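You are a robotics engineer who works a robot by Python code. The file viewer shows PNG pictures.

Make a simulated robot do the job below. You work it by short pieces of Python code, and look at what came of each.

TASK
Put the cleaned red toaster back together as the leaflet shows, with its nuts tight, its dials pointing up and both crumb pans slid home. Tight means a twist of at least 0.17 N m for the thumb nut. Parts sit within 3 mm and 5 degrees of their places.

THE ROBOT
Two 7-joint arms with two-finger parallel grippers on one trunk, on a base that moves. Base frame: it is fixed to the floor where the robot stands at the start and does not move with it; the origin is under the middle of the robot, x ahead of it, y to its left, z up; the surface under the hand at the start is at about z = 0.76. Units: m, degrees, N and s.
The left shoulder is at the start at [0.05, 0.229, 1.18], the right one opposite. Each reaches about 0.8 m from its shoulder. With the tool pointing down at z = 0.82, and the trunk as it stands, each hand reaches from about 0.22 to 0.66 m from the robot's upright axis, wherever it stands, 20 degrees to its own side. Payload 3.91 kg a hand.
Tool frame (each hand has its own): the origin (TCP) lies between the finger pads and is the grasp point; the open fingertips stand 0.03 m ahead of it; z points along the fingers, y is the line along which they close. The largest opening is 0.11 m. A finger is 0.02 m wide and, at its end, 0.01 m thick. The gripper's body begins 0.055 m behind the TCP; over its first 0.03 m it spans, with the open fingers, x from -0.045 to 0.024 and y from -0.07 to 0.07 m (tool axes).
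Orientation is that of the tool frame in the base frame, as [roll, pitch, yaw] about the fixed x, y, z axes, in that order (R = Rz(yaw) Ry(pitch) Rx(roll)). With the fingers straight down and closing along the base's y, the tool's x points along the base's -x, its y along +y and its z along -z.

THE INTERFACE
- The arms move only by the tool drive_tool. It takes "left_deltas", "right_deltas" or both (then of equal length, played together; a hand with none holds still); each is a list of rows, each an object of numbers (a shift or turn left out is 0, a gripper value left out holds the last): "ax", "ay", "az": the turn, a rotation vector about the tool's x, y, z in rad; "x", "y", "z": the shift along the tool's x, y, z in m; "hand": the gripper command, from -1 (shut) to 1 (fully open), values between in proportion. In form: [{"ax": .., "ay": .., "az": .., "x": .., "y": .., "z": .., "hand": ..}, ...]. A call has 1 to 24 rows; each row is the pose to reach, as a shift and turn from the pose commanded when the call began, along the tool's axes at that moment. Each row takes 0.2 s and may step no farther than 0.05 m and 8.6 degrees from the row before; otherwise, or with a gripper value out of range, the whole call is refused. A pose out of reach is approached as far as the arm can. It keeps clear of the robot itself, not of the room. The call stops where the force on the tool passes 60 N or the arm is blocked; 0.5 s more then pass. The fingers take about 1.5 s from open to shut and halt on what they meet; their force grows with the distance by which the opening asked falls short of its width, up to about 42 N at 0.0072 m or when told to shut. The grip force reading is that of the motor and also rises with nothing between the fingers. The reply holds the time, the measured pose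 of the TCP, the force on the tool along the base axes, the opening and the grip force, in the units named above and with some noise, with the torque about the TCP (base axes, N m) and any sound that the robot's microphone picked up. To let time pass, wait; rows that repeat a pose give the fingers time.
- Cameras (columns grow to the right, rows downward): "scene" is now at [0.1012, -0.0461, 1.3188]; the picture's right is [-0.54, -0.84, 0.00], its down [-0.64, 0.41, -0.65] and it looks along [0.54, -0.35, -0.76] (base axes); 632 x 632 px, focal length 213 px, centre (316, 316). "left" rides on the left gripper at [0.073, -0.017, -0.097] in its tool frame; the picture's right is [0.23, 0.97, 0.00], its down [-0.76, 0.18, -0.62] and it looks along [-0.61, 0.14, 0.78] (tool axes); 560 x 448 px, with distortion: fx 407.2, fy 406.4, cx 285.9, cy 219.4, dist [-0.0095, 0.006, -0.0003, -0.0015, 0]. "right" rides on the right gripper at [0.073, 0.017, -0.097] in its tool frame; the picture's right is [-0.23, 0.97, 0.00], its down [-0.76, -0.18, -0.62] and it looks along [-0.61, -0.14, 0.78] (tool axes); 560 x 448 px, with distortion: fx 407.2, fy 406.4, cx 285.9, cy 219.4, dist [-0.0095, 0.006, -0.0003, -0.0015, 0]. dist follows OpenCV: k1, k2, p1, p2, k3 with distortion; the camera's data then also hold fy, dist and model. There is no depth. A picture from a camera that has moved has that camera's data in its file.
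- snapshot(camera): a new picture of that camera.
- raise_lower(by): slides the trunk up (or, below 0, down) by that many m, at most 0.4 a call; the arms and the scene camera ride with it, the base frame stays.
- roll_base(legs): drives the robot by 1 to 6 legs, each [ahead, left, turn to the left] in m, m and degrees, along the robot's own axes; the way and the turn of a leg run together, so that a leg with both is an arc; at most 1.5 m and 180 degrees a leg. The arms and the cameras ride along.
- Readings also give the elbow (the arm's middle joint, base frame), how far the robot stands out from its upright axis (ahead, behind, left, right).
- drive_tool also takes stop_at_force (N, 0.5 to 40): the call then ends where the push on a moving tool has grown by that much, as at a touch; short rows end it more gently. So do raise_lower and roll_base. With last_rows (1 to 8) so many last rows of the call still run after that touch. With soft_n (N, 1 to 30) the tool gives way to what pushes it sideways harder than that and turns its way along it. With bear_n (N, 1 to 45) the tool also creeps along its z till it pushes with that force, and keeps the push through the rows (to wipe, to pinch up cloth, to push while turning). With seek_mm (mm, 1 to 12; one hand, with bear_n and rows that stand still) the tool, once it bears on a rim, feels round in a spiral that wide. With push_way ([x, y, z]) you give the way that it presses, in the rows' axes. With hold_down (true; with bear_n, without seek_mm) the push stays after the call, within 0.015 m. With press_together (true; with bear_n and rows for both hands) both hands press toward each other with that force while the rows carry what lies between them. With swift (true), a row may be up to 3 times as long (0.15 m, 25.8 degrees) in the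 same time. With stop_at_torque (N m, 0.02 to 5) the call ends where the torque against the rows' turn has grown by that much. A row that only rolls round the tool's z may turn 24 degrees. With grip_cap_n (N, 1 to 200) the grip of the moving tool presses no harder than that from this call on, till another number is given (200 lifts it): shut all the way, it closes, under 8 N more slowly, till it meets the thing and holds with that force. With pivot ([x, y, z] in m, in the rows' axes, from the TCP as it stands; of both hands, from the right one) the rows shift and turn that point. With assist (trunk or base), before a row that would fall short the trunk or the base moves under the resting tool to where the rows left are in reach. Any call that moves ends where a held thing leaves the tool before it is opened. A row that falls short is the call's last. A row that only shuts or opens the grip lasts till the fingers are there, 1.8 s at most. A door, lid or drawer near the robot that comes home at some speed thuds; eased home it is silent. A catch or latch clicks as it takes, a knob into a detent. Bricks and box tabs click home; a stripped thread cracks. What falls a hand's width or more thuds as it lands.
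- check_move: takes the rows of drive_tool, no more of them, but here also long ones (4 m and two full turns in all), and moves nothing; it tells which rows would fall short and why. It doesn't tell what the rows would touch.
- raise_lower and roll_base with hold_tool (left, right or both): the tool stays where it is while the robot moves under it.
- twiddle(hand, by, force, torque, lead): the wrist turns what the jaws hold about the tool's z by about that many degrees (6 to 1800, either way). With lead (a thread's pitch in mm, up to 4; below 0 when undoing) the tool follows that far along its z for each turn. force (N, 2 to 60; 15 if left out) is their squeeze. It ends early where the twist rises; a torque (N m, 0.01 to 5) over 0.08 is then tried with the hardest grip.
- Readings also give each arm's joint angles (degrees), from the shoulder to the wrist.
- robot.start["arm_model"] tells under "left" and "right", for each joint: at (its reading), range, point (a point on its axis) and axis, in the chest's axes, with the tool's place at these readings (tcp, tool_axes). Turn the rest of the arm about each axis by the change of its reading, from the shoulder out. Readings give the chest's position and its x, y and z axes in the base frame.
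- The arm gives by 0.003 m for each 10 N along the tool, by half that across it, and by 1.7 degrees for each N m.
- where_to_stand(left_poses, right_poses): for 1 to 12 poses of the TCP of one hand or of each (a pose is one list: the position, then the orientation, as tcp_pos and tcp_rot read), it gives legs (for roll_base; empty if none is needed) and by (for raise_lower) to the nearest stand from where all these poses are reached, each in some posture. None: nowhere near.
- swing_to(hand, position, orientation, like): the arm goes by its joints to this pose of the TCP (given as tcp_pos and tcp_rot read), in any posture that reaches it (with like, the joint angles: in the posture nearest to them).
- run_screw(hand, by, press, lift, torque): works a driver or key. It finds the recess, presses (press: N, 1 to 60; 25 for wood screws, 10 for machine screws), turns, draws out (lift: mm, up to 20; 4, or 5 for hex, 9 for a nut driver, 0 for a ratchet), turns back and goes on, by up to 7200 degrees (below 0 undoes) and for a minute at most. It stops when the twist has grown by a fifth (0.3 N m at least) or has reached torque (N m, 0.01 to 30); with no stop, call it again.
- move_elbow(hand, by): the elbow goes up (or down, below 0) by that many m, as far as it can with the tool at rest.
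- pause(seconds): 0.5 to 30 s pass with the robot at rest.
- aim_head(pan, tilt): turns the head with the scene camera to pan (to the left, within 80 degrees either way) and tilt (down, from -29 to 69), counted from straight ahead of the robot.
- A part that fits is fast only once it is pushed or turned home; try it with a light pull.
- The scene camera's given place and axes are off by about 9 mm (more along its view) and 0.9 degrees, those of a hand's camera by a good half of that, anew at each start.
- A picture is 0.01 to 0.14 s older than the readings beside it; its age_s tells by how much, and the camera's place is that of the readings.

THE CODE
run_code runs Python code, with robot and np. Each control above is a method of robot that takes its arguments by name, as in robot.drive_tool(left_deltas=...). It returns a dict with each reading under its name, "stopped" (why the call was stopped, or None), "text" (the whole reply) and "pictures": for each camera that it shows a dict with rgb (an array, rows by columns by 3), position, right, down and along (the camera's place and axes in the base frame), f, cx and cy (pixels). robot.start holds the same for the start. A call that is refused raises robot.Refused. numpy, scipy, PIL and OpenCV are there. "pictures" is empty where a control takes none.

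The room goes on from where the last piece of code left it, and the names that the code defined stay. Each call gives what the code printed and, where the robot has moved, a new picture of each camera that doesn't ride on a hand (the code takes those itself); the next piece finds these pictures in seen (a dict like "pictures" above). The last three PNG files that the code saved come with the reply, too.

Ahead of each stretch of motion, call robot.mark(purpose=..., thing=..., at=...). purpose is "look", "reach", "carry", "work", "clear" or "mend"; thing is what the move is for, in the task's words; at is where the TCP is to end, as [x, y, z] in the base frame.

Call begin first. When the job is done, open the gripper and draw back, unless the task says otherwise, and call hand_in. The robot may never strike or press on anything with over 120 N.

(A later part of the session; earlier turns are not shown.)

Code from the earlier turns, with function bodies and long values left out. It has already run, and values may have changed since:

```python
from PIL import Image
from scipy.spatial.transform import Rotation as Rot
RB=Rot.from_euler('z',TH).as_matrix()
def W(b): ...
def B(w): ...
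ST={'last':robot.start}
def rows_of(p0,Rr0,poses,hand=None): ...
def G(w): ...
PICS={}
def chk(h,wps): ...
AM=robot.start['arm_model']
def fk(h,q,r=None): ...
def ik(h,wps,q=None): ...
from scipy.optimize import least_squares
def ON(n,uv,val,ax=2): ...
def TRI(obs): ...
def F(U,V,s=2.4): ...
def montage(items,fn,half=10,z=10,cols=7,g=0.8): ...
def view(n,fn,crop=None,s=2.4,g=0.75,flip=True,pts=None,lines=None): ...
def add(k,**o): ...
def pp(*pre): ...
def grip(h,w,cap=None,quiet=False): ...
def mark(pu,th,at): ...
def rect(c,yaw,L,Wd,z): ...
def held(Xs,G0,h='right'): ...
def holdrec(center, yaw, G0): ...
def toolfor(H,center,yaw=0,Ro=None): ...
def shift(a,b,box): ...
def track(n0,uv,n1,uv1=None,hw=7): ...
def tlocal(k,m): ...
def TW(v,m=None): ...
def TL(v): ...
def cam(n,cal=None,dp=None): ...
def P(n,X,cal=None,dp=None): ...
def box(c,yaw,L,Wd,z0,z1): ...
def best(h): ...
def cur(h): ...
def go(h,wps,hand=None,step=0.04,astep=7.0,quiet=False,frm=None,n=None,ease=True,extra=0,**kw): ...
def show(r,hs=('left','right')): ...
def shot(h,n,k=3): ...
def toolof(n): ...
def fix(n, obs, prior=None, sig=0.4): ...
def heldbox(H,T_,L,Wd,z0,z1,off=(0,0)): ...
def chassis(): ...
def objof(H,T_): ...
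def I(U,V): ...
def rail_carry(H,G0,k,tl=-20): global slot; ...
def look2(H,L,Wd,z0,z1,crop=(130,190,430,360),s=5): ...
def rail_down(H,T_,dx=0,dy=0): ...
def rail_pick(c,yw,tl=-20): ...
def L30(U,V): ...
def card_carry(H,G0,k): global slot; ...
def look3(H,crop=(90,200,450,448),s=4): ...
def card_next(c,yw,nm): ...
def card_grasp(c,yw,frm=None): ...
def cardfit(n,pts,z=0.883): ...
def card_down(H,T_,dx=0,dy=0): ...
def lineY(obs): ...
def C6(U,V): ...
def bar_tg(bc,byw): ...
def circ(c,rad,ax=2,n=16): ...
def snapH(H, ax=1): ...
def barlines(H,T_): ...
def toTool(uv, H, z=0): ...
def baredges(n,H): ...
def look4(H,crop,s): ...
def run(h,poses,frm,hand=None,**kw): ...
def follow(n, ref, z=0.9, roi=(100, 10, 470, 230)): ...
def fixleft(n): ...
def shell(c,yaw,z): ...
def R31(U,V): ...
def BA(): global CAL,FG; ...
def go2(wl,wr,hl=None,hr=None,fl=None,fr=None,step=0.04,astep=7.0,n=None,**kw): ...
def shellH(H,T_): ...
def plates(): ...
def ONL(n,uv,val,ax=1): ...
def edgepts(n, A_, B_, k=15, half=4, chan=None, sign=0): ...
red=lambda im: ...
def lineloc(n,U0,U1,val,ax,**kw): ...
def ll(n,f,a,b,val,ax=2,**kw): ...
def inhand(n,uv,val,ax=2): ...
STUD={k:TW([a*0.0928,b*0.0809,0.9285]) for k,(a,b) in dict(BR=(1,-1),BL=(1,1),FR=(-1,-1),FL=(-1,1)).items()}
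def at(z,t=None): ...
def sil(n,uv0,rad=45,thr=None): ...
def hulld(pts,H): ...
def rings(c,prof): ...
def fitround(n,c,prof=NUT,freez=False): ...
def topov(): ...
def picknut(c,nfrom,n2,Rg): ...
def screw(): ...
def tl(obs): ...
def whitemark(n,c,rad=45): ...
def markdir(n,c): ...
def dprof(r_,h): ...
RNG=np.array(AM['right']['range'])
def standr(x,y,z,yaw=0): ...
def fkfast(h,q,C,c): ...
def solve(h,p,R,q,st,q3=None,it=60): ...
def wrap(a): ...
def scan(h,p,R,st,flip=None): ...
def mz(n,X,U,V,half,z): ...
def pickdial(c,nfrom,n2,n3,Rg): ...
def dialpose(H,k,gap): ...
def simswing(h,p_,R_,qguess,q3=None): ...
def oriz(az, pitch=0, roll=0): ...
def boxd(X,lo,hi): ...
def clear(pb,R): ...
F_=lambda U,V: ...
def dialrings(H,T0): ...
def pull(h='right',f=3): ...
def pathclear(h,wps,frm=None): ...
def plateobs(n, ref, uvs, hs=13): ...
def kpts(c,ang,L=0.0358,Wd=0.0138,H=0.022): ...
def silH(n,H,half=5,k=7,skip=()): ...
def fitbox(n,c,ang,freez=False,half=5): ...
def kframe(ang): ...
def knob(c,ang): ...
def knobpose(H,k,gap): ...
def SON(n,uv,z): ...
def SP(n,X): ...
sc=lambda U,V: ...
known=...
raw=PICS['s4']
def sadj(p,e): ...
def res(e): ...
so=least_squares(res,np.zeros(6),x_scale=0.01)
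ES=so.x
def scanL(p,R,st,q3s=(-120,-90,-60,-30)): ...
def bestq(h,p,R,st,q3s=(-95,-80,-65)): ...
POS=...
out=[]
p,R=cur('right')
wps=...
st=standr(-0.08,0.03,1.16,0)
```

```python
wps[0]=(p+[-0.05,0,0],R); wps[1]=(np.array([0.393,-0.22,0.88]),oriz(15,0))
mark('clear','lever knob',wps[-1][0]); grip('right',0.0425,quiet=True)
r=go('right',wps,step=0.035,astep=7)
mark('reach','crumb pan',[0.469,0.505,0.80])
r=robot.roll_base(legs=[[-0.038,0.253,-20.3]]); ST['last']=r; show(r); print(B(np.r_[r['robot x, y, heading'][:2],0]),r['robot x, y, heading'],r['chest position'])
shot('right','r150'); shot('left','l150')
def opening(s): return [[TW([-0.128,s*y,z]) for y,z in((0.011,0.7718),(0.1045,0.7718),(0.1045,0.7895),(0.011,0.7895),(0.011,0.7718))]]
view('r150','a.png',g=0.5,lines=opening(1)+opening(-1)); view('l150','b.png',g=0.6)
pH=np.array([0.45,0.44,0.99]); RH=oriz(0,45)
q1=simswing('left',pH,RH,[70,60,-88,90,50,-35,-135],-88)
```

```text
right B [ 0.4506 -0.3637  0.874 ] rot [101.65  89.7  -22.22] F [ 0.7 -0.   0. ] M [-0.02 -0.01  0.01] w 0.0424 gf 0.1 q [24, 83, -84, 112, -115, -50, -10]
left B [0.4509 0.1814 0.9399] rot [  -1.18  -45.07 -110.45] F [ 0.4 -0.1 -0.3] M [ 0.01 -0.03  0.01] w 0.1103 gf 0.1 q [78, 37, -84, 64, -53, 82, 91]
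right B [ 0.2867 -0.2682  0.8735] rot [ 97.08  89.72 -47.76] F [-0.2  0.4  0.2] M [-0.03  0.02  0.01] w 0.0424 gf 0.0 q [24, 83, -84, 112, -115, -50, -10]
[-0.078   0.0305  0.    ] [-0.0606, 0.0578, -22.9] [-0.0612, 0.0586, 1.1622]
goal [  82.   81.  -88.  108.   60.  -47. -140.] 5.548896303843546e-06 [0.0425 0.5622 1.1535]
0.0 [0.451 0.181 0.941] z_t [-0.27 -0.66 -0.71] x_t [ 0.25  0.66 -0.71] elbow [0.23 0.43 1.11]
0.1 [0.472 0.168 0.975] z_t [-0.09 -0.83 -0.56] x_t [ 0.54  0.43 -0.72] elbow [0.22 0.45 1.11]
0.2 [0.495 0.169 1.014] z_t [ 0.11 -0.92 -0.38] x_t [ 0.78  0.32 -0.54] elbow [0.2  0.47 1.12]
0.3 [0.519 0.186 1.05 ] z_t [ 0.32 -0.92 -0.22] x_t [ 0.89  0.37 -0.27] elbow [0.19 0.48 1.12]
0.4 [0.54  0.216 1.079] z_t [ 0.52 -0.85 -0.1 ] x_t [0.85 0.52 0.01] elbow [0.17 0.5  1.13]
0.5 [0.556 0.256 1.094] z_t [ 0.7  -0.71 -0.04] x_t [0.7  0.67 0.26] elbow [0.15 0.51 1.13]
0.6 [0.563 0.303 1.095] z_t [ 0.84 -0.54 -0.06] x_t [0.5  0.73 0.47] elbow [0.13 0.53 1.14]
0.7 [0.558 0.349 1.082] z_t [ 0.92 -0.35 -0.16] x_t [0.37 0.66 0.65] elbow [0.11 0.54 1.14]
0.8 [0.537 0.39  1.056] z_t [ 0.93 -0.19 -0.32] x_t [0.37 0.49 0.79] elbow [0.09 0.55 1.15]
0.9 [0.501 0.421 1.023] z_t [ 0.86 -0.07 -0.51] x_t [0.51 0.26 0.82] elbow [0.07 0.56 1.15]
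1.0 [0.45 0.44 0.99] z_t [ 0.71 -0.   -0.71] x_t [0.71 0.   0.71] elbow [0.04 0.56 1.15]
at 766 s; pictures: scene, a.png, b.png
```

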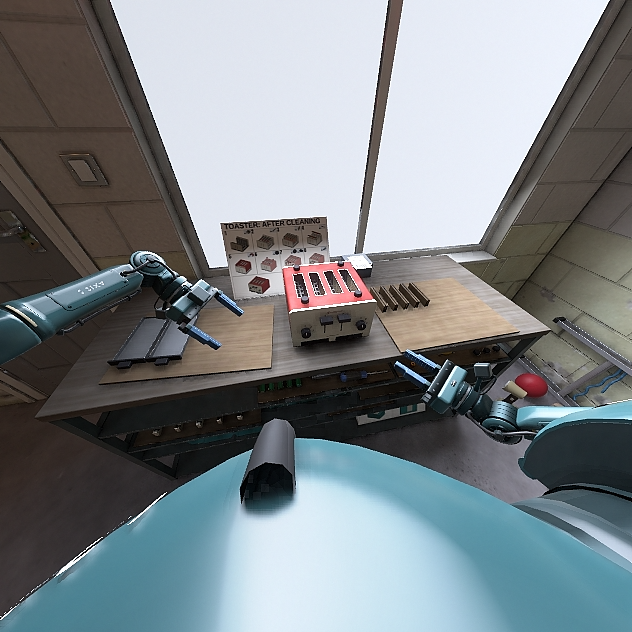

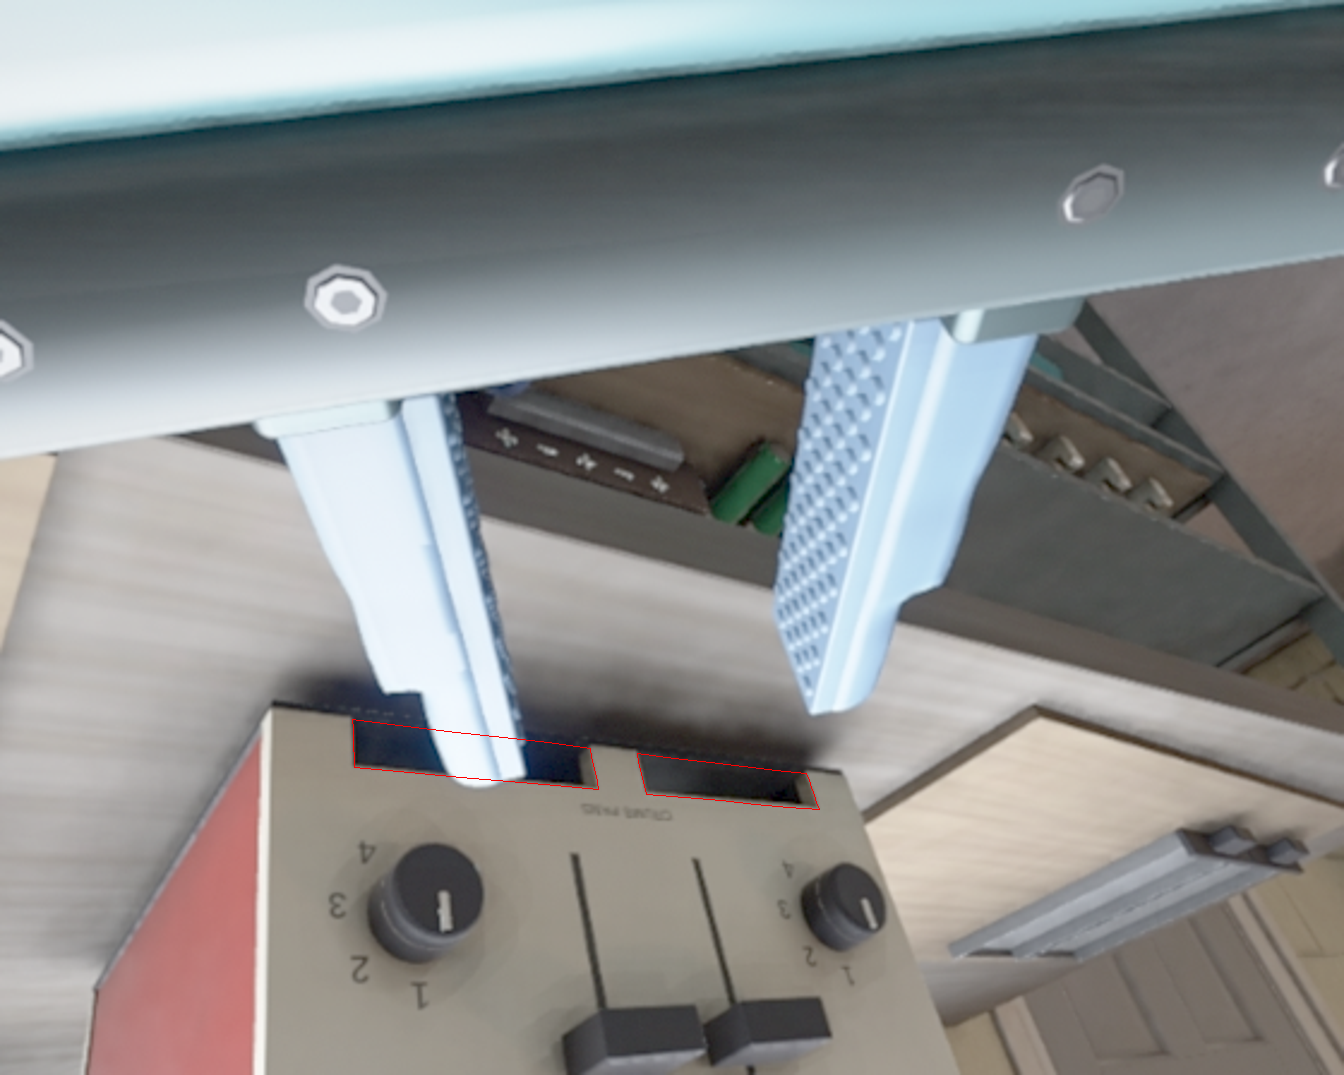

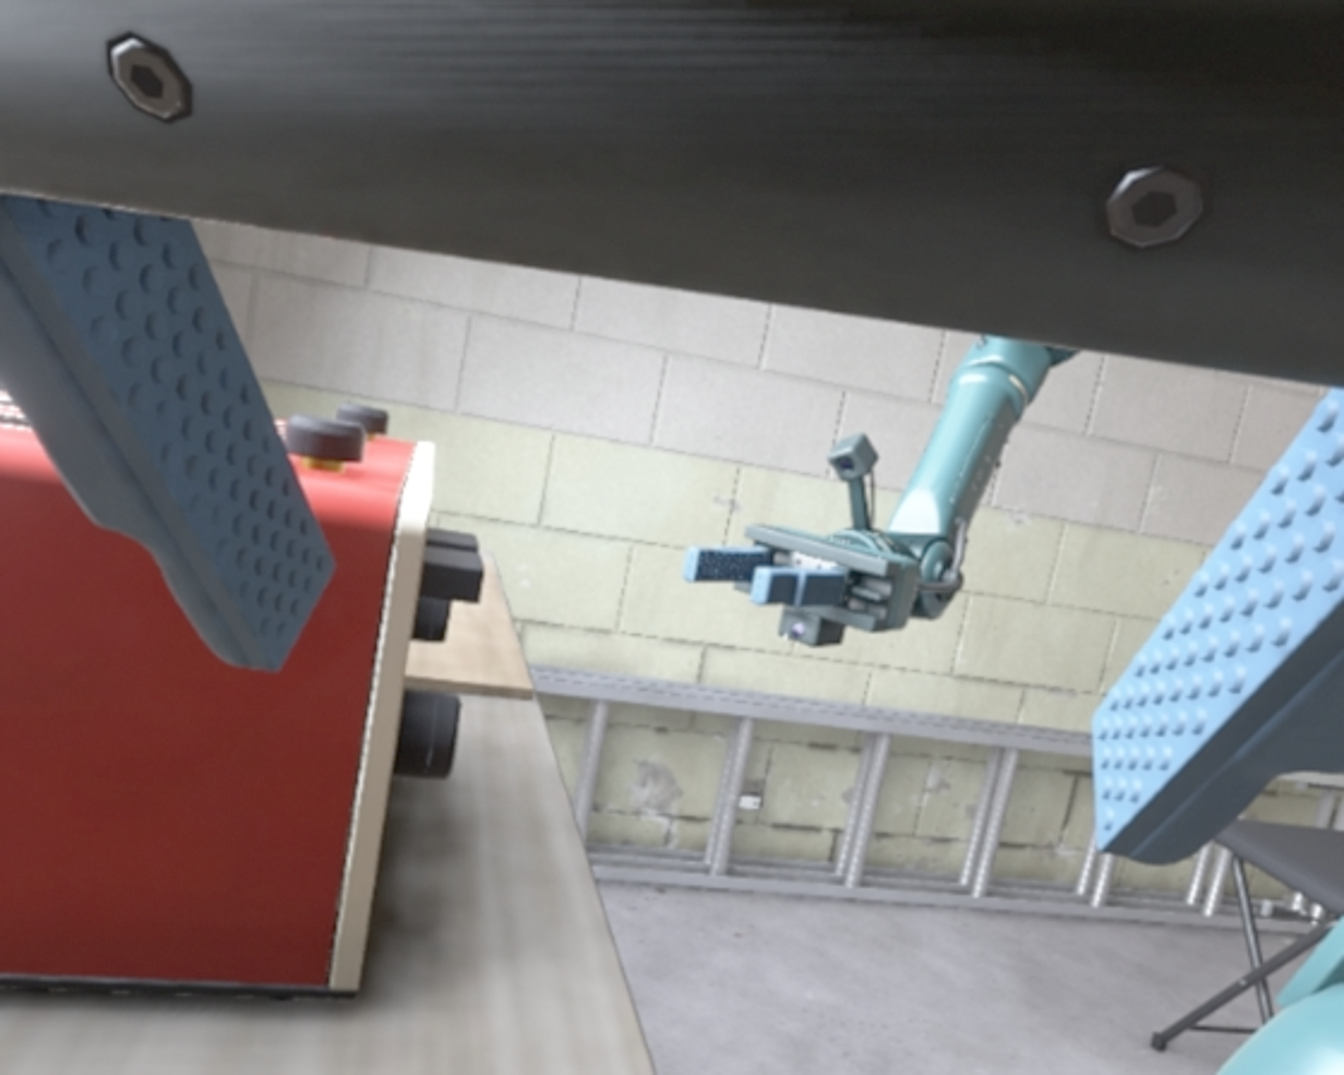

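```python
print(cur('left')); print(q1, pH)
```

```text
(array([0.4509, 0.1814, 0.9399]), array([[ 0.4795,  0.7242, -0.4956],
       [ 0.5186, -0.6894, -0.5057],
       [-0.7079, -0.0146, -0.7061]]))
[  81.8504   81.0669  -88.      108.4441   59.7502  -46.5496 -140.0243] [0.45 0.44 0.99]
at 766 s; pictures: none, as the robot has not moved
```

```python
q0=np.array(ST['last']['left_joint angles'],float)
def jl(h,q0,q1,N):
    fs=np.linspace(0,1,400); Ts=[fk(h,q0+(q1-q0)*f)[:2] for f in fs]
    ang=np.r_[0,np.cumsum([max(np.degrees(Rot.from_matrix(Ts[i+1][1]@Ts[i][1].T).magnitude())/8.3,np.linalg.norm(Ts[i+1][0]-Ts[i][0])/0.045) for i in range(399)])]
    print('rows needed',ang[-1])
    N=N or int(np.ceil(ang[-1]))
    ff=np.interp(np.linspace(0,ang[-1],N+1)[1:],ang,fs)
    return [fk(h,q0+(q1-q0)*f)[:2] for f in ff],ff
poses,ff=jl('left',q0,q1,None)
for (p,R),f in zip(poses,ff): print(round(f,2),B(p),np.round(RB.T@R[:,2],2),np.round(q0+(q1-q0)*f))
print(B(fk('left',q0)[0]))
Image.fromarray(seen['scene']['rgb']).resize((1264,1264),Image.BICUBIC).save('s.png')
```

```text
rows needed 24.915019573363818
0.03 [0.4573 0.1757 0.9504] [-0.22 -0.72 -0.66] [ 78.  38. -84.  65. -49.  78.  84.]
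0.06 [0.4637 0.1715 0.9612] [-0.16 -0.77 -0.62] [ 78.  39. -85.  67. -46.  74.  77.]
0.09 [0.4705 0.1686 0.9728] [-0.1  -0.82 -0.57] [ 78.  41. -85.  68. -42.  70.  69.]
0.13 [0.4778 0.1671 0.9853] [-0.04 -0.86 -0.51] [ 78.  42. -85.  70. -38.  66.  62.]
0.16 [0.4856 0.1671 0.9984] [ 0.03 -0.89 -0.45] [ 78.  44. -85.  71. -35.  61.  54.]
0.2 [0.4938 0.169  1.0119] [ 0.1  -0.92 -0.39] [ 78.  45. -85.  73. -31.  57.  46.]
0.23 [0.5023 0.1729 1.0256] [ 0.17 -0.93 -0.33] [ 79.  47. -85.  74. -27.  52.  38.]
0.27 [0.5111 0.1789 1.0392] [ 0.25 -0.93 -0.27] [ 79.  49. -85.  76. -23.  47.  29.]
0.31 [0.5201 0.1872 1.0523] [ 0.33 -0.92 -0.21] [ 79.  50. -85.  78. -18.  42.  20.]
0.35 [0.529  0.1979 1.0645] [ 0.41 -0.9  -0.16] [ 79.  52. -86.  79. -14.  37.  11.]
0.39 [0.5376 0.2111 1.0755] [ 0.49 -0.86 -0.11] [ 79.  54. -86.  81.  -9.  32.   2.]
0.43 [0.5456 0.2267 1.0846] [ 0.58 -0.81 -0.08] [ 79.  56. -86.  83.  -4.  27.  -8.]
0.47 [0.5526 0.2445 1.0915] [ 0.66 -0.75 -0.05] [ 80.  58. -86.  85.   0.  21. -18.]
0.52 [0.5582 0.2641 1.0957] [ 0.73 -0.68 -0.04] [ 80.  60. -86.  87.   5.  15. -28.]
0.56 [0.5618 0.2852 1.0968] [ 0.8  -0.6  -0.05] [ 80.  62. -86.  89.  11.  10. -39.]
0.61 [0.5632 0.307  1.0947] [ 0.85 -0.52 -0.07] [ 80.  64. -87.  91.  16.   4. -50.]
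0.66 [0.5618 0.3288 1.0894] [ 0.9  -0.43 -0.11] [ 80.  66. -87.  93.  21.  -2. -60.]
0.7 [0.5574 0.3499 1.0812] [ 0.92 -0.35 -0.16] [ 81.  68. -87.  95.  26.  -8. -71.]
0.75 [0.5499 0.3696 1.0706] [ 0.94 -0.27 -0.23] [ 81.  70. -87.  97.  31. -14. -82.]
0.79 [0.5393 0.3874 1.0581] [ 0.93 -0.2  -0.31] [ 81.  72. -87.  99.  36. -20. -92.]
0.84 [0.5259 0.4028 1.0444] [ 0.91 -0.14 -0.39] [  81.   74.  -87.  101.   41.  -26. -102.]
0.88 [0.5099 0.4157 1.0302] [ 0.88 -0.09 -0.47] [  81.   76.  -88.  103.   46.  -31. -112.]
0.92 [0.4917 0.4262 1.0161] [ 0.83 -0.05 -0.55] [  82.   78.  -88.  105.   51.  -36. -122.]
0.96 [0.4716 0.4342 1.0026] [ 0.77 -0.02 -0.63] [  82.   79.  -88.  107.   55.  -42. -131.]
1.0 [0.45 0.44 0.99] [ 0.71 -0.   -0.71] [  82.   81.  -88.  108.   60.  -47. -140.]
[0.4514 0.1808 0.9407]
at 766 s; pictures: s.png
```

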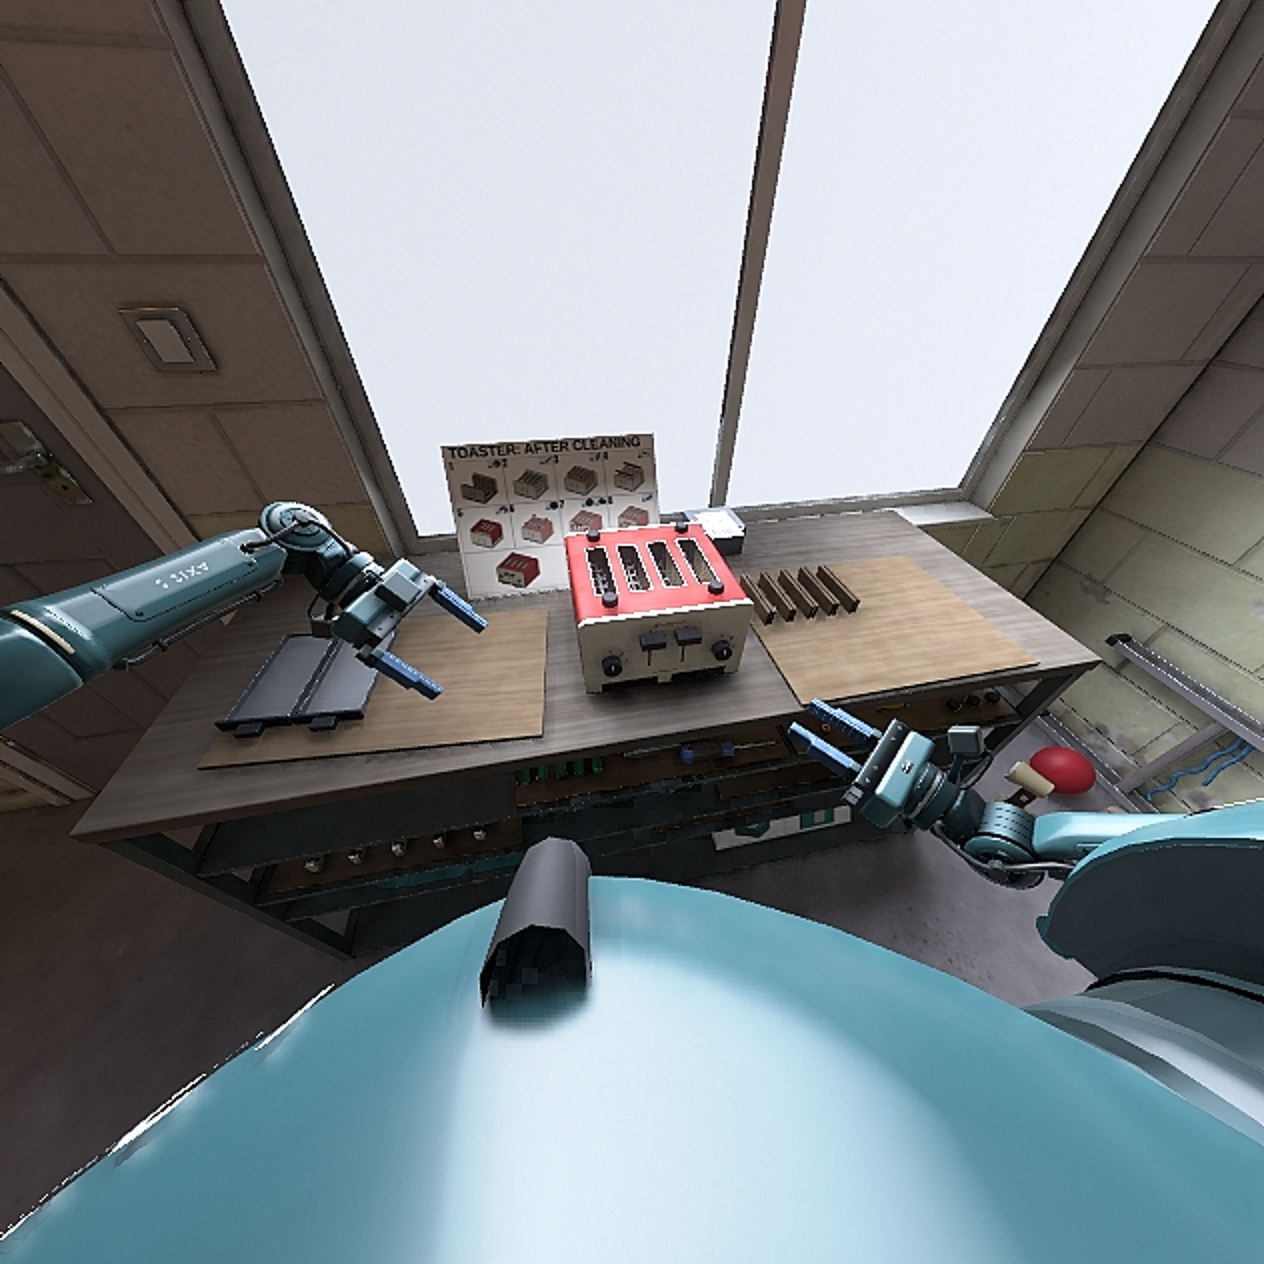

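```python
pp=poses[:24]
p0,Rs=best('left')
# small model offset is blended out along the way
pm,Rm,_=fk('left',q0)
pp2=[(p+(p0-pm)*(1-(i+1)/24),Rot.from_rotvec(Rot.from_matrix(Rs@Rm.T).as_rotvec()*(1-(i+1)/24)).as_matrix()@R) for i,(p,R) in enumerate(pp)]
rowsL=rows_of(p0,Rs,pp2,G(0.056))
prev=(p0,Rs)
print([round(np.degrees(Rot.from_matrix(a[1].T@b[1]).magnitude()),2) for a,b in zip([prev]+pp2[:-1],pp2)])
r=robot.check_move(left_deltas=rowsL); print(r['text'])
```

```text
[np.float64(8.27), np.float64(8.27), np.float64(8.27), np.float64(8.27), np.float64(8.27), np.float64(8.27), np.float64(8.27), np.float64(8.27), np.float64(8.27), np.float64(8.26), np.float64(8.26), np.float64(8.26), np.float64(8.26), np.float64(8.26), np.float64(8.26), np.float64(8.26), np.float64(8.26), np.float64(8.26), np.float64(8.26), np.float64(8.26), np.float64(8.26), np.float64(8.26), np.float64(8.26), np.float64(8.26)]
every row is in reach
at 766 s; pictures: scene
```

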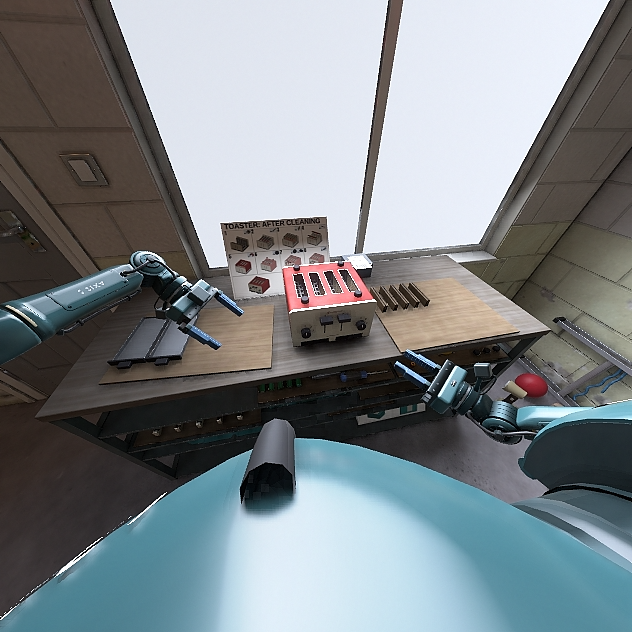

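```python
mark('reach','crumb pan',B(pp2[-1][0]))
r=robot.drive_tool(left_deltas=rowsL); ST['last']=r; show(r,('left',))
shot('left','l151'); view('l151','a.png')
```

```text
Traceback (most recent call last):
  File "code164", line 2, in <module>
    r=robot.drive_tool(left_deltas=rowsL); ST['last']=r; show(r,('left',))
                                                         ~~~~^^^^^^^^^^^^^
  File "code24", line 23, in show
    p,R=best(h)
        ~~~~^^^
  File "code24", line 7, in best
    p,R=pose(h); p2,R2=pose(h,ST['last']); return (p+p2)/2,orth(R+R2)
                       ~~~~^^^^^^^^^^^^^^
  File "code9", line 15, in pose
    if r is not None: return np.array(r[h+'_tcp_pos'],float),Rm(r[h+'_tcp_rot'])
                                                             ~~^^^^^^^^^^^^^^^^^
TypeError: 'numpy.ndarray' object is not callable
at 771 s; pictures: scene
```

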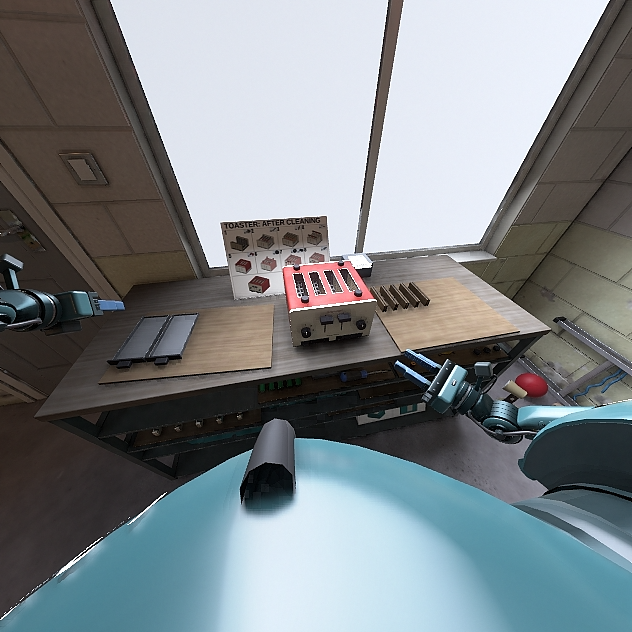

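```python
def Rm(e): return Rot.from_euler('xyz',e,degrees=True).as_matrix()
import types,dis
for nm,f in list(globals().items()):
    if isinstance(f,types.FunctionType):
        g={i.argval for i in dis.get_instructions(f) if i.opname=='LOAD_GLOBAL'}
        x=g&{'Rs','pm','pp','pp2','ff','poses','p0','prev','q0','f','p','R','a','b','g','x','nm'}
        if x: print(nm,x)
show(ST['last'],('left',))
shot('left','l151'); view('l151','a.png')
```

```text
left B [0.4724 0.4341 1.0032] rot [   8.02   50.08 -170.85] F [ 0.7  1.3 -0.7] M [-0.01  0.02  0.03] w 0.0557 gf 0.1 q [63, 78, -66, 107, -125, 46, 46]
at 771 s; pictures: a.png
```

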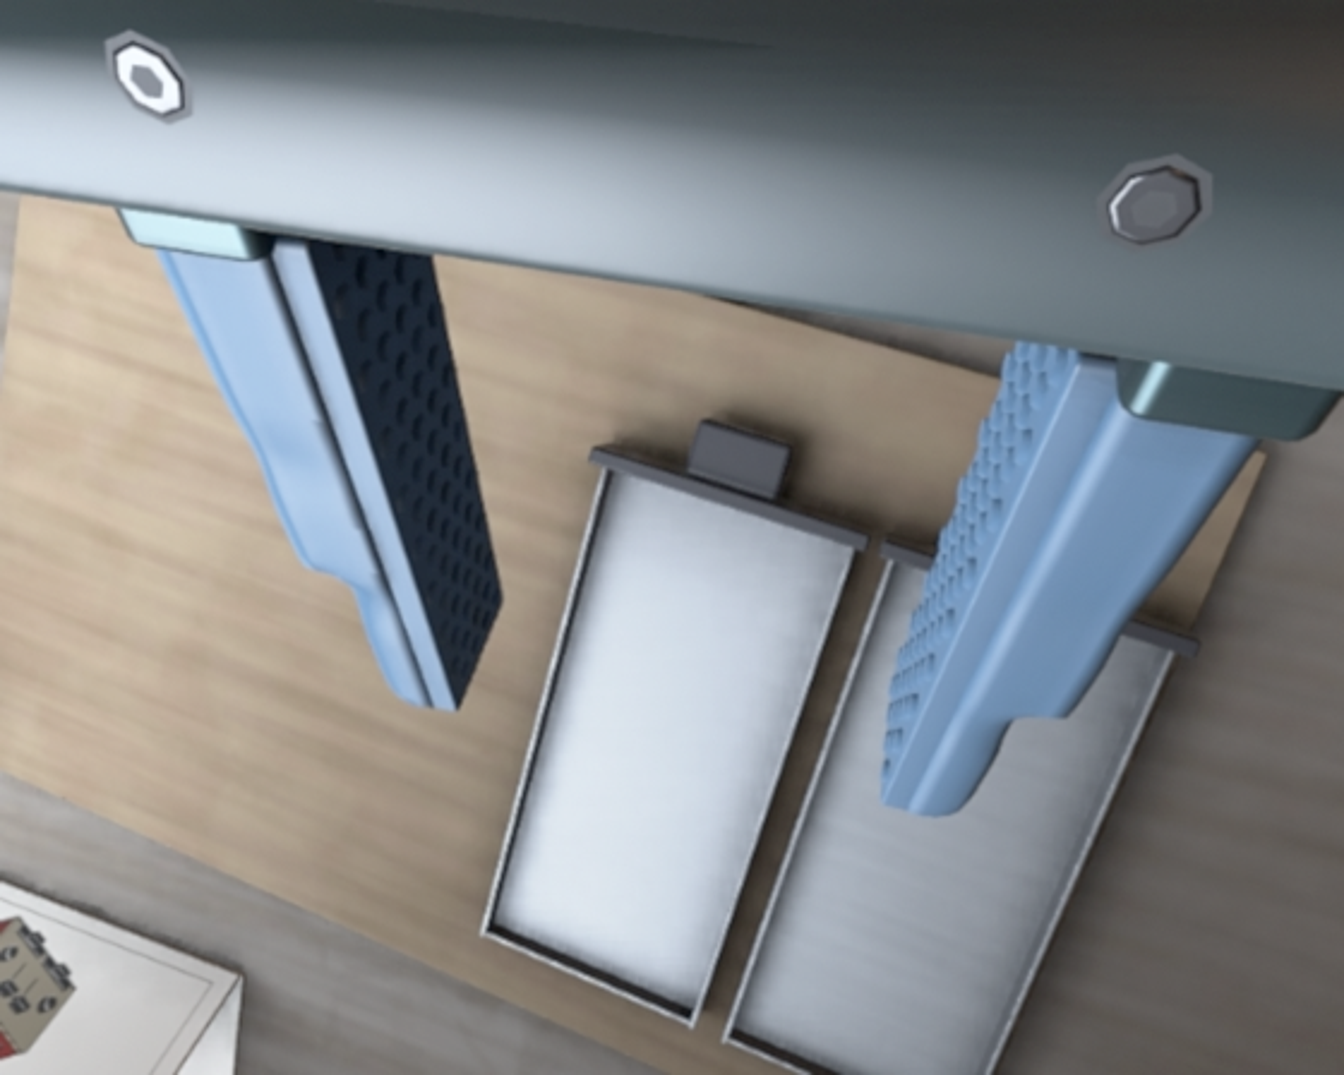

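```python
print(AM['left']['range'])
n='l151'
for nm,(U,V),z in [('lipR',(590,457),0.787),('lipL',(866,547),0.787),('hRtip',(703,421),0.785),('hLtip',(790,448),0.785),('hRbase',(688,468),0.785),('hLbase',(776,498),0.785),('farR',(482,935),0.783),('farL',(695,1026),0.783),('p2lipR',(882,550),0.787),('p2lipL',(1198,650),0.787),('p2farR',(724,1040),0.783)]:
    print(nm,np.round(ON(n,F(U,V),z),4))
R45=oriz(0,45)
for wps in ([((0.47,0.505,0.805),R45)],[((0.47,0.505,0.805),R45),((0.3,0.3,0.85),R45),((0.225,-0.068,0.805),R45)],[((0.47,0.505,0.805),R45),((0.3,0.3,0.85),R45),((0.225,-0.068,0.805),R45),((0.45,-0.064,0.805),R45)]):
    print(ik('left',wps))
chk('left',wps);
```

```text
[[-66.0, 170.0], [-23.0, 147.0], [-147.0, 147.0], [2.0, 144.0], [-164.0, 164.0], [-115.0, 115.0], [-172.0, 172.0]]
lipR [0.4979 0.3514 0.787 ]
lipL [0.5051 0.4504 0.787 ]
hRtip [0.477  0.3877 0.785 ]
hLtip [0.4793 0.4184 0.785 ]
hRbase [0.4938 0.386  0.785 ]
hLbase [0.4967 0.4177 0.785 ]
farR [0.6983 0.3424 0.783 ]
farL [0.7034 0.4336 0.783 ]
p2lipR [0.5047 0.4556 0.787 ]
p2lipL [0.511  0.5549 0.787 ]
p2farR [0.7048 0.4455 0.783 ]
[  49.   70.  -77.   81. -127.   20.   35.]
[  26.   -3.  -88.  102. -200.  104.   83.]
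[  43.   -6.  -71.   71. -184.   76.   72.]
left hand would fall short: row 2, 3, 4 (row 2: joint 5 at its end (1 is at the shoulder); short by 0.038 m and 0.0 degrees; another posture of the arm reaches the last pose; with assist the robot looks for a place from which the rows are in reach)
at 771 s; pictures: scene
```

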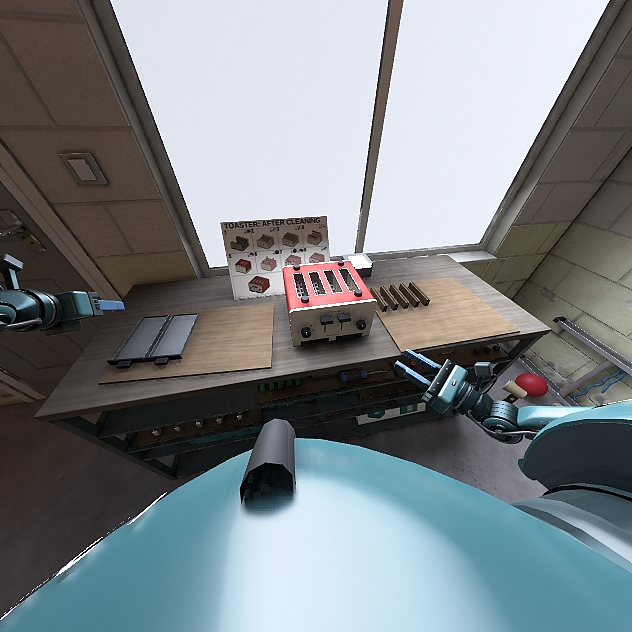

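```python
pG=np.array([0.445,0.508,0.865]); RG=oriz(-3,45)
qu=ik('left',[(pG,RG)]); print(qu)
qf=qu.copy(); qf[4]+=180; qf[5]*=-1; qf[6]-=180; print(qf)
qn=np.array(ST['last']['left_joint angles'],float)
for f_ in np.linspace(0,1,11):
    p_,R_,_=fk('left',qn+(qf-qn)*f_); print(B(p_),np.round(RB.T@R_[:,2],2))
```

```text
[  52.   80.  -75.   92. -117.   24.   25.]
[  52.   80.  -75.   92.   63.  -24. -155.]
[0.473  0.4343 1.0031] [ 0.77 -0.02 -0.64]
[0.4639 0.3997 0.9873] [ 0.72 -0.24 -0.65]
[0.4597 0.3737 0.9874] [ 0.69 -0.42 -0.59]
[0.4625 0.3612 0.9968] [ 0.71 -0.53 -0.47]
[0.4717 0.3648 1.0076] [ 0.76 -0.55 -0.35]
[0.484  0.3837 1.0122] [ 0.83 -0.49 -0.26]
[0.4947 0.4138 1.0052] [ 0.89 -0.38 -0.24]
[0.4987 0.4488 0.9844] [ 0.93 -0.24 -0.28]
[0.4924 0.4816 0.9515] [ 0.91 -0.11 -0.39]
[0.4745 0.5052 0.9111] [ 0.84 -0.03 -0.54]
[0.4463 0.515  0.87  ] [ 0.71 -0.03 -0.7 ]
at 771 s; pictures: none, as the robot has not moved
```

```python
mark('reach','crumb pan',pG)
try:
    r=robot.swing_to(hand='left',position=[float(x) for x in W(pG)],orientation=[float(x) for x in Rot.from_matrix(RG).as_euler('xyz',degrees=True)],like=[float(x) for x in qf]); ST['last']=r; show(r,('left',))
    shot('left','l152'); view('l152','a.png',flip=False)
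except robot.Refused as e: print('refused',e)
```

```text
left B [0.4452 0.5094 0.8646] rot [  0.17  45.22 177.28] F [ 0.2 -0.5 -0.8] M [-0.02  0.03  0.  ] w 0.0557 gf 0.2 q [51, 79, -75, 92, 63, -23, -154]
at 776 s; pictures: scene, a.png
```

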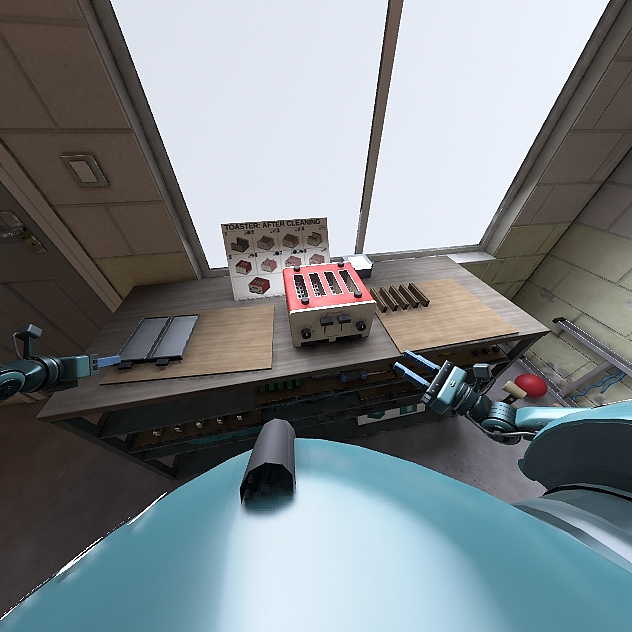

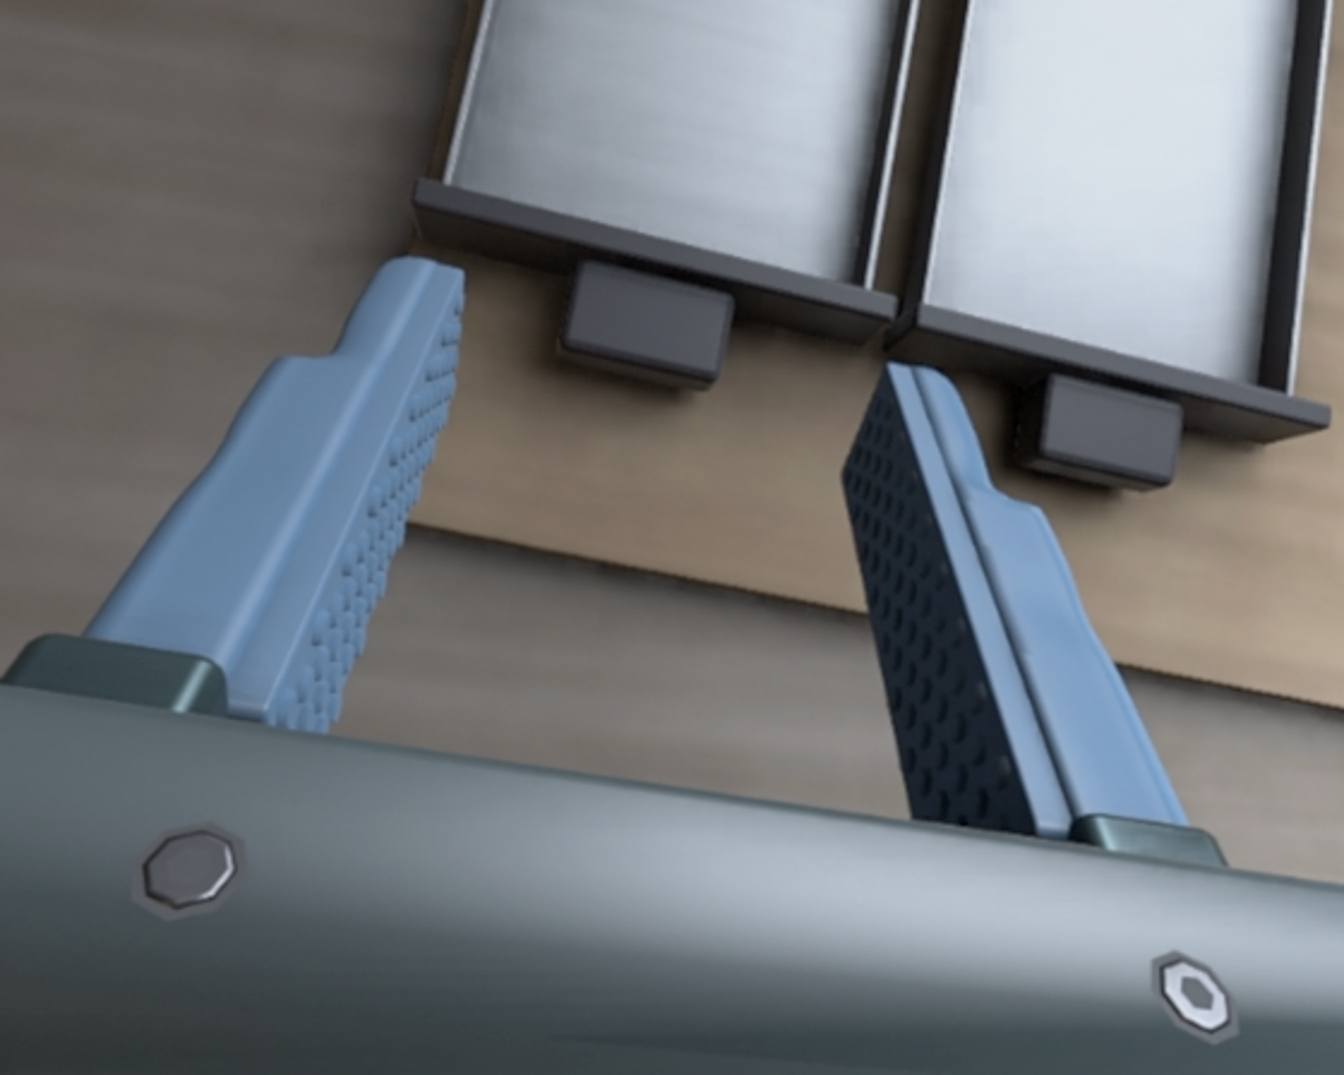

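```python
A_=view('l152','a.png',crop=(160,60,400,180),s=6,flip=False,g=0.55)
B_=view('l152','b.png',crop=(360,110,560,220),s=7,flip=False,g=0.55)
C_=view('l151','c.png',crop=(235,160,395,250),s=8,flip=True,g=0.55)
```

```text
at 776 s; pictures: a.png, b.png, c.png
```

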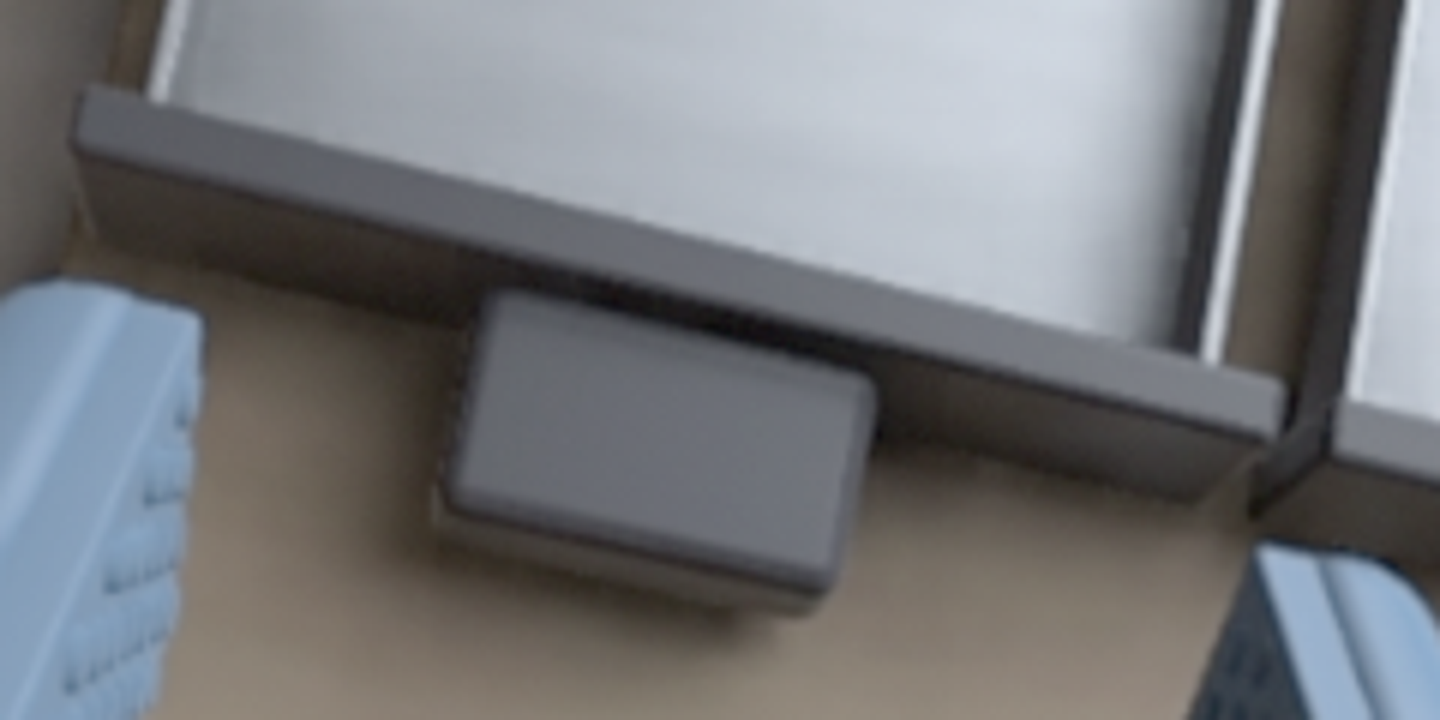

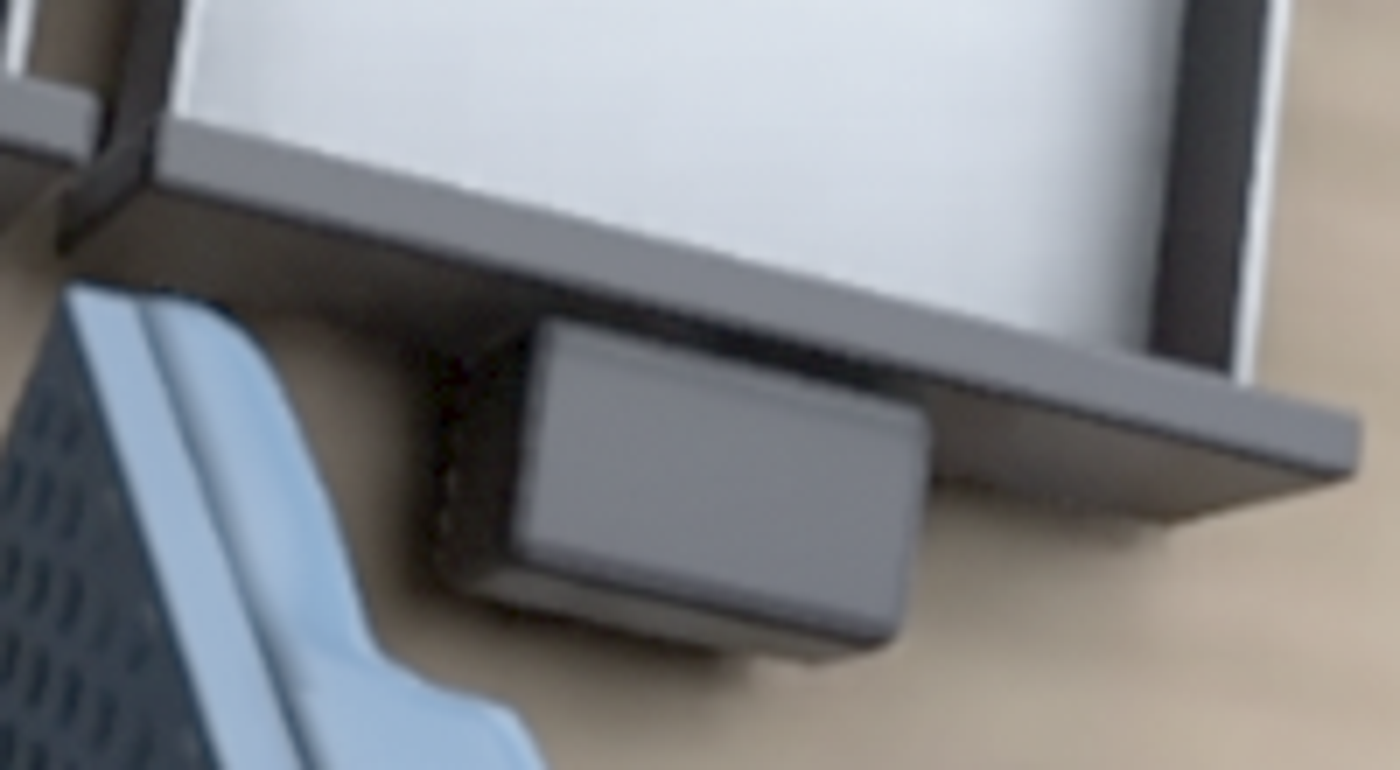

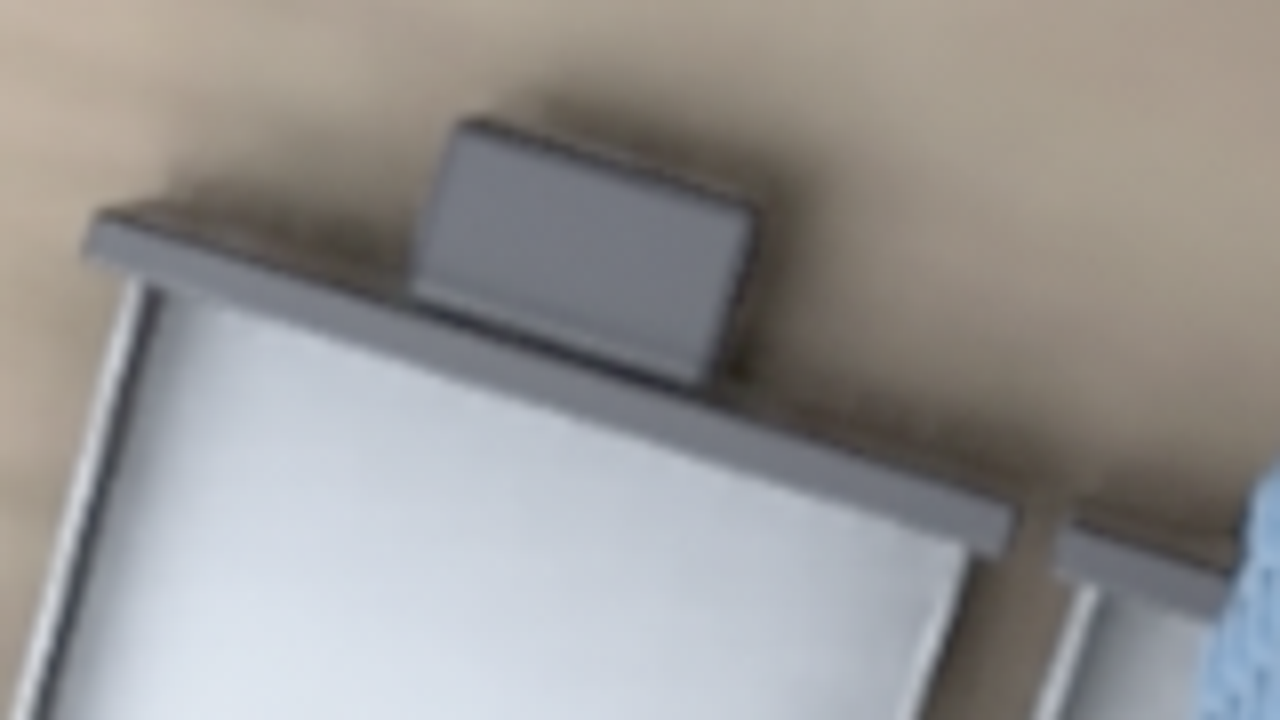

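```python
for nm,o in {'p1 lip R back':{'l152':B_(1364,415),'l151':C_(82,258)},'p1 lip R front':{'l152':B_(1356,476),'l151':C_(100,212)},
 'p1 lip L back':{'l152':B_(162,110),'l151':C_(1003,560)},'p1 lip L front':{'l152':B_(153,180),'l151':C_(1021,510)},
 'p2 lip R back':{'l152':A_(1286,380),'l151':C_(1055,572)},'p2 lip R front':{'l152':A_(1275,442),'l151':C_(1072,522)},
 'h1 tip R':{'l152':B_(900,642),'l151':C_(458,118)},'h1 tip L':{'l152':B_(508,552),'l151':C_(760,210)},
 'h1 base R':{'l152':B_(934,410),'l151':C_(408,298)},'h1 base L':{'l152':B_(538,315),'l151':C_(708,392)}}.items():
    print(nm,*TRI(o))
n='l152'
for nm,uv,z in [('p2 lipL back',A_(85,85),0.791),('p2 lipL front',A_(72,150),0.791),('p2 lipR back',A_(1286,380),0.791),('p2 lipR front',A_(1275,442),0.791),('p2 lipR bottom',A_(1195,503),0.769),('p2 lipL bottom',A_(95,240),0.769),('p1 lipL bottom',B_(58,250),0.769),('p1 lipR bottom',B_(1170,522),0.769),
  ('h2 tipL',A_(440,505),0.787),('h2 tipR',A_(835,595),0.787),('h2 baseL',A_(485,287),0.787),('h2 baseR',A_(882,376),0.787),('h2 tipR bottom',A_(808,618),0.772),('h1 tipR bottom',B_(815,662),0.772),('h1 tipL bottom',B_(440,585),0.772)]:
    print(nm,np.round(ON(n,uv,z),4))
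```

```text
p1 lip R back [0.5001 0.3511 0.7865] {'l152': array([0.2, 0.9]), 'l151': array([-0.1, -0.6])}
p1 lip R front [0.4948 0.3524 0.7873] {'l152': array([0.2, 1. ]), 'l151': array([-0.1, -0.6])}
p1 lip L back [0.5072 0.4507 0.7866] {'l152': array([0.2, 0.7]), 'l151': array([-0.1, -0.4])}
p1 lip L front [0.5017 0.4511 0.7871] {'l152': array([0.2, 0.5]), 'l151': array([-0.1, -0.4])}
p2 lip R back [0.5069 0.4559 0.788 ] {'l152': array([0.3, 0.9]), 'l151': array([-0.2, -0.6])}
p2 lip R front [0.5017 0.4562 0.7875] {'l152': array([0.3, 0.7]), 'l151': array([-0.1, -0.5])}
h1 tip R [0.4775 0.3866 0.7822] {'l152': array([0.2, 1.2]), 'l151': array([-0.1, -0.8])}
h1 tip L [0.4798 0.4188 0.7819] {'l152': array([0.3, 1.3]), 'l151': array([-0.1, -0.8])}
h1 base R [0.4963 0.3854 0.7828] {'l152': array([0.1, 0.3]), 'l151': array([-0. , -0.2])}
h1 base L [0.4986 0.4178 0.7817] {'l152': array([0.1, 0.5]), 'l151': array([-0.1, -0.3])}
p2 lipL back [0.5123 0.5544 0.791 ]
p2 lipL front [0.507  0.5545 0.791 ]
p2 lipR back [0.5061 0.4571 0.791 ]
p2 lipR front [0.5007 0.4576 0.791 ]
p2 lipR bottom [0.5022 0.4567 0.769 ]
p2 lipL bottom [0.5088 0.5553 0.769 ]
p1 lipL bottom [0.502  0.4515 0.769 ]
p1 lipR bottom [0.4951 0.3533 0.769 ]
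h2 tipL [0.4853 0.5236 0.787 ]
h2 tipR [0.4832 0.4916 0.787 ]
h2 baseL [0.5035 0.5224 0.787 ]
h2 baseR [0.502  0.4899 0.787 ]
h2 tipR bottom [0.4851 0.4912 0.772 ]
h1 tipR bottom [0.478  0.3869 0.772 ]
h1 tipL bottom [0.4795 0.4192 0.772 ]
at 776 s; pictures: none, as the robot has not moved
```

```python
D_=view('l151','c.png',crop=(185,340,345,448),s=8,flip=True,g=0.7)
E_=view('l152','a.png',crop=(330,0,560,180),s=6,flip=False,g=0.55)
```

```text
at 776 s; pictures: c.png, a.png
```

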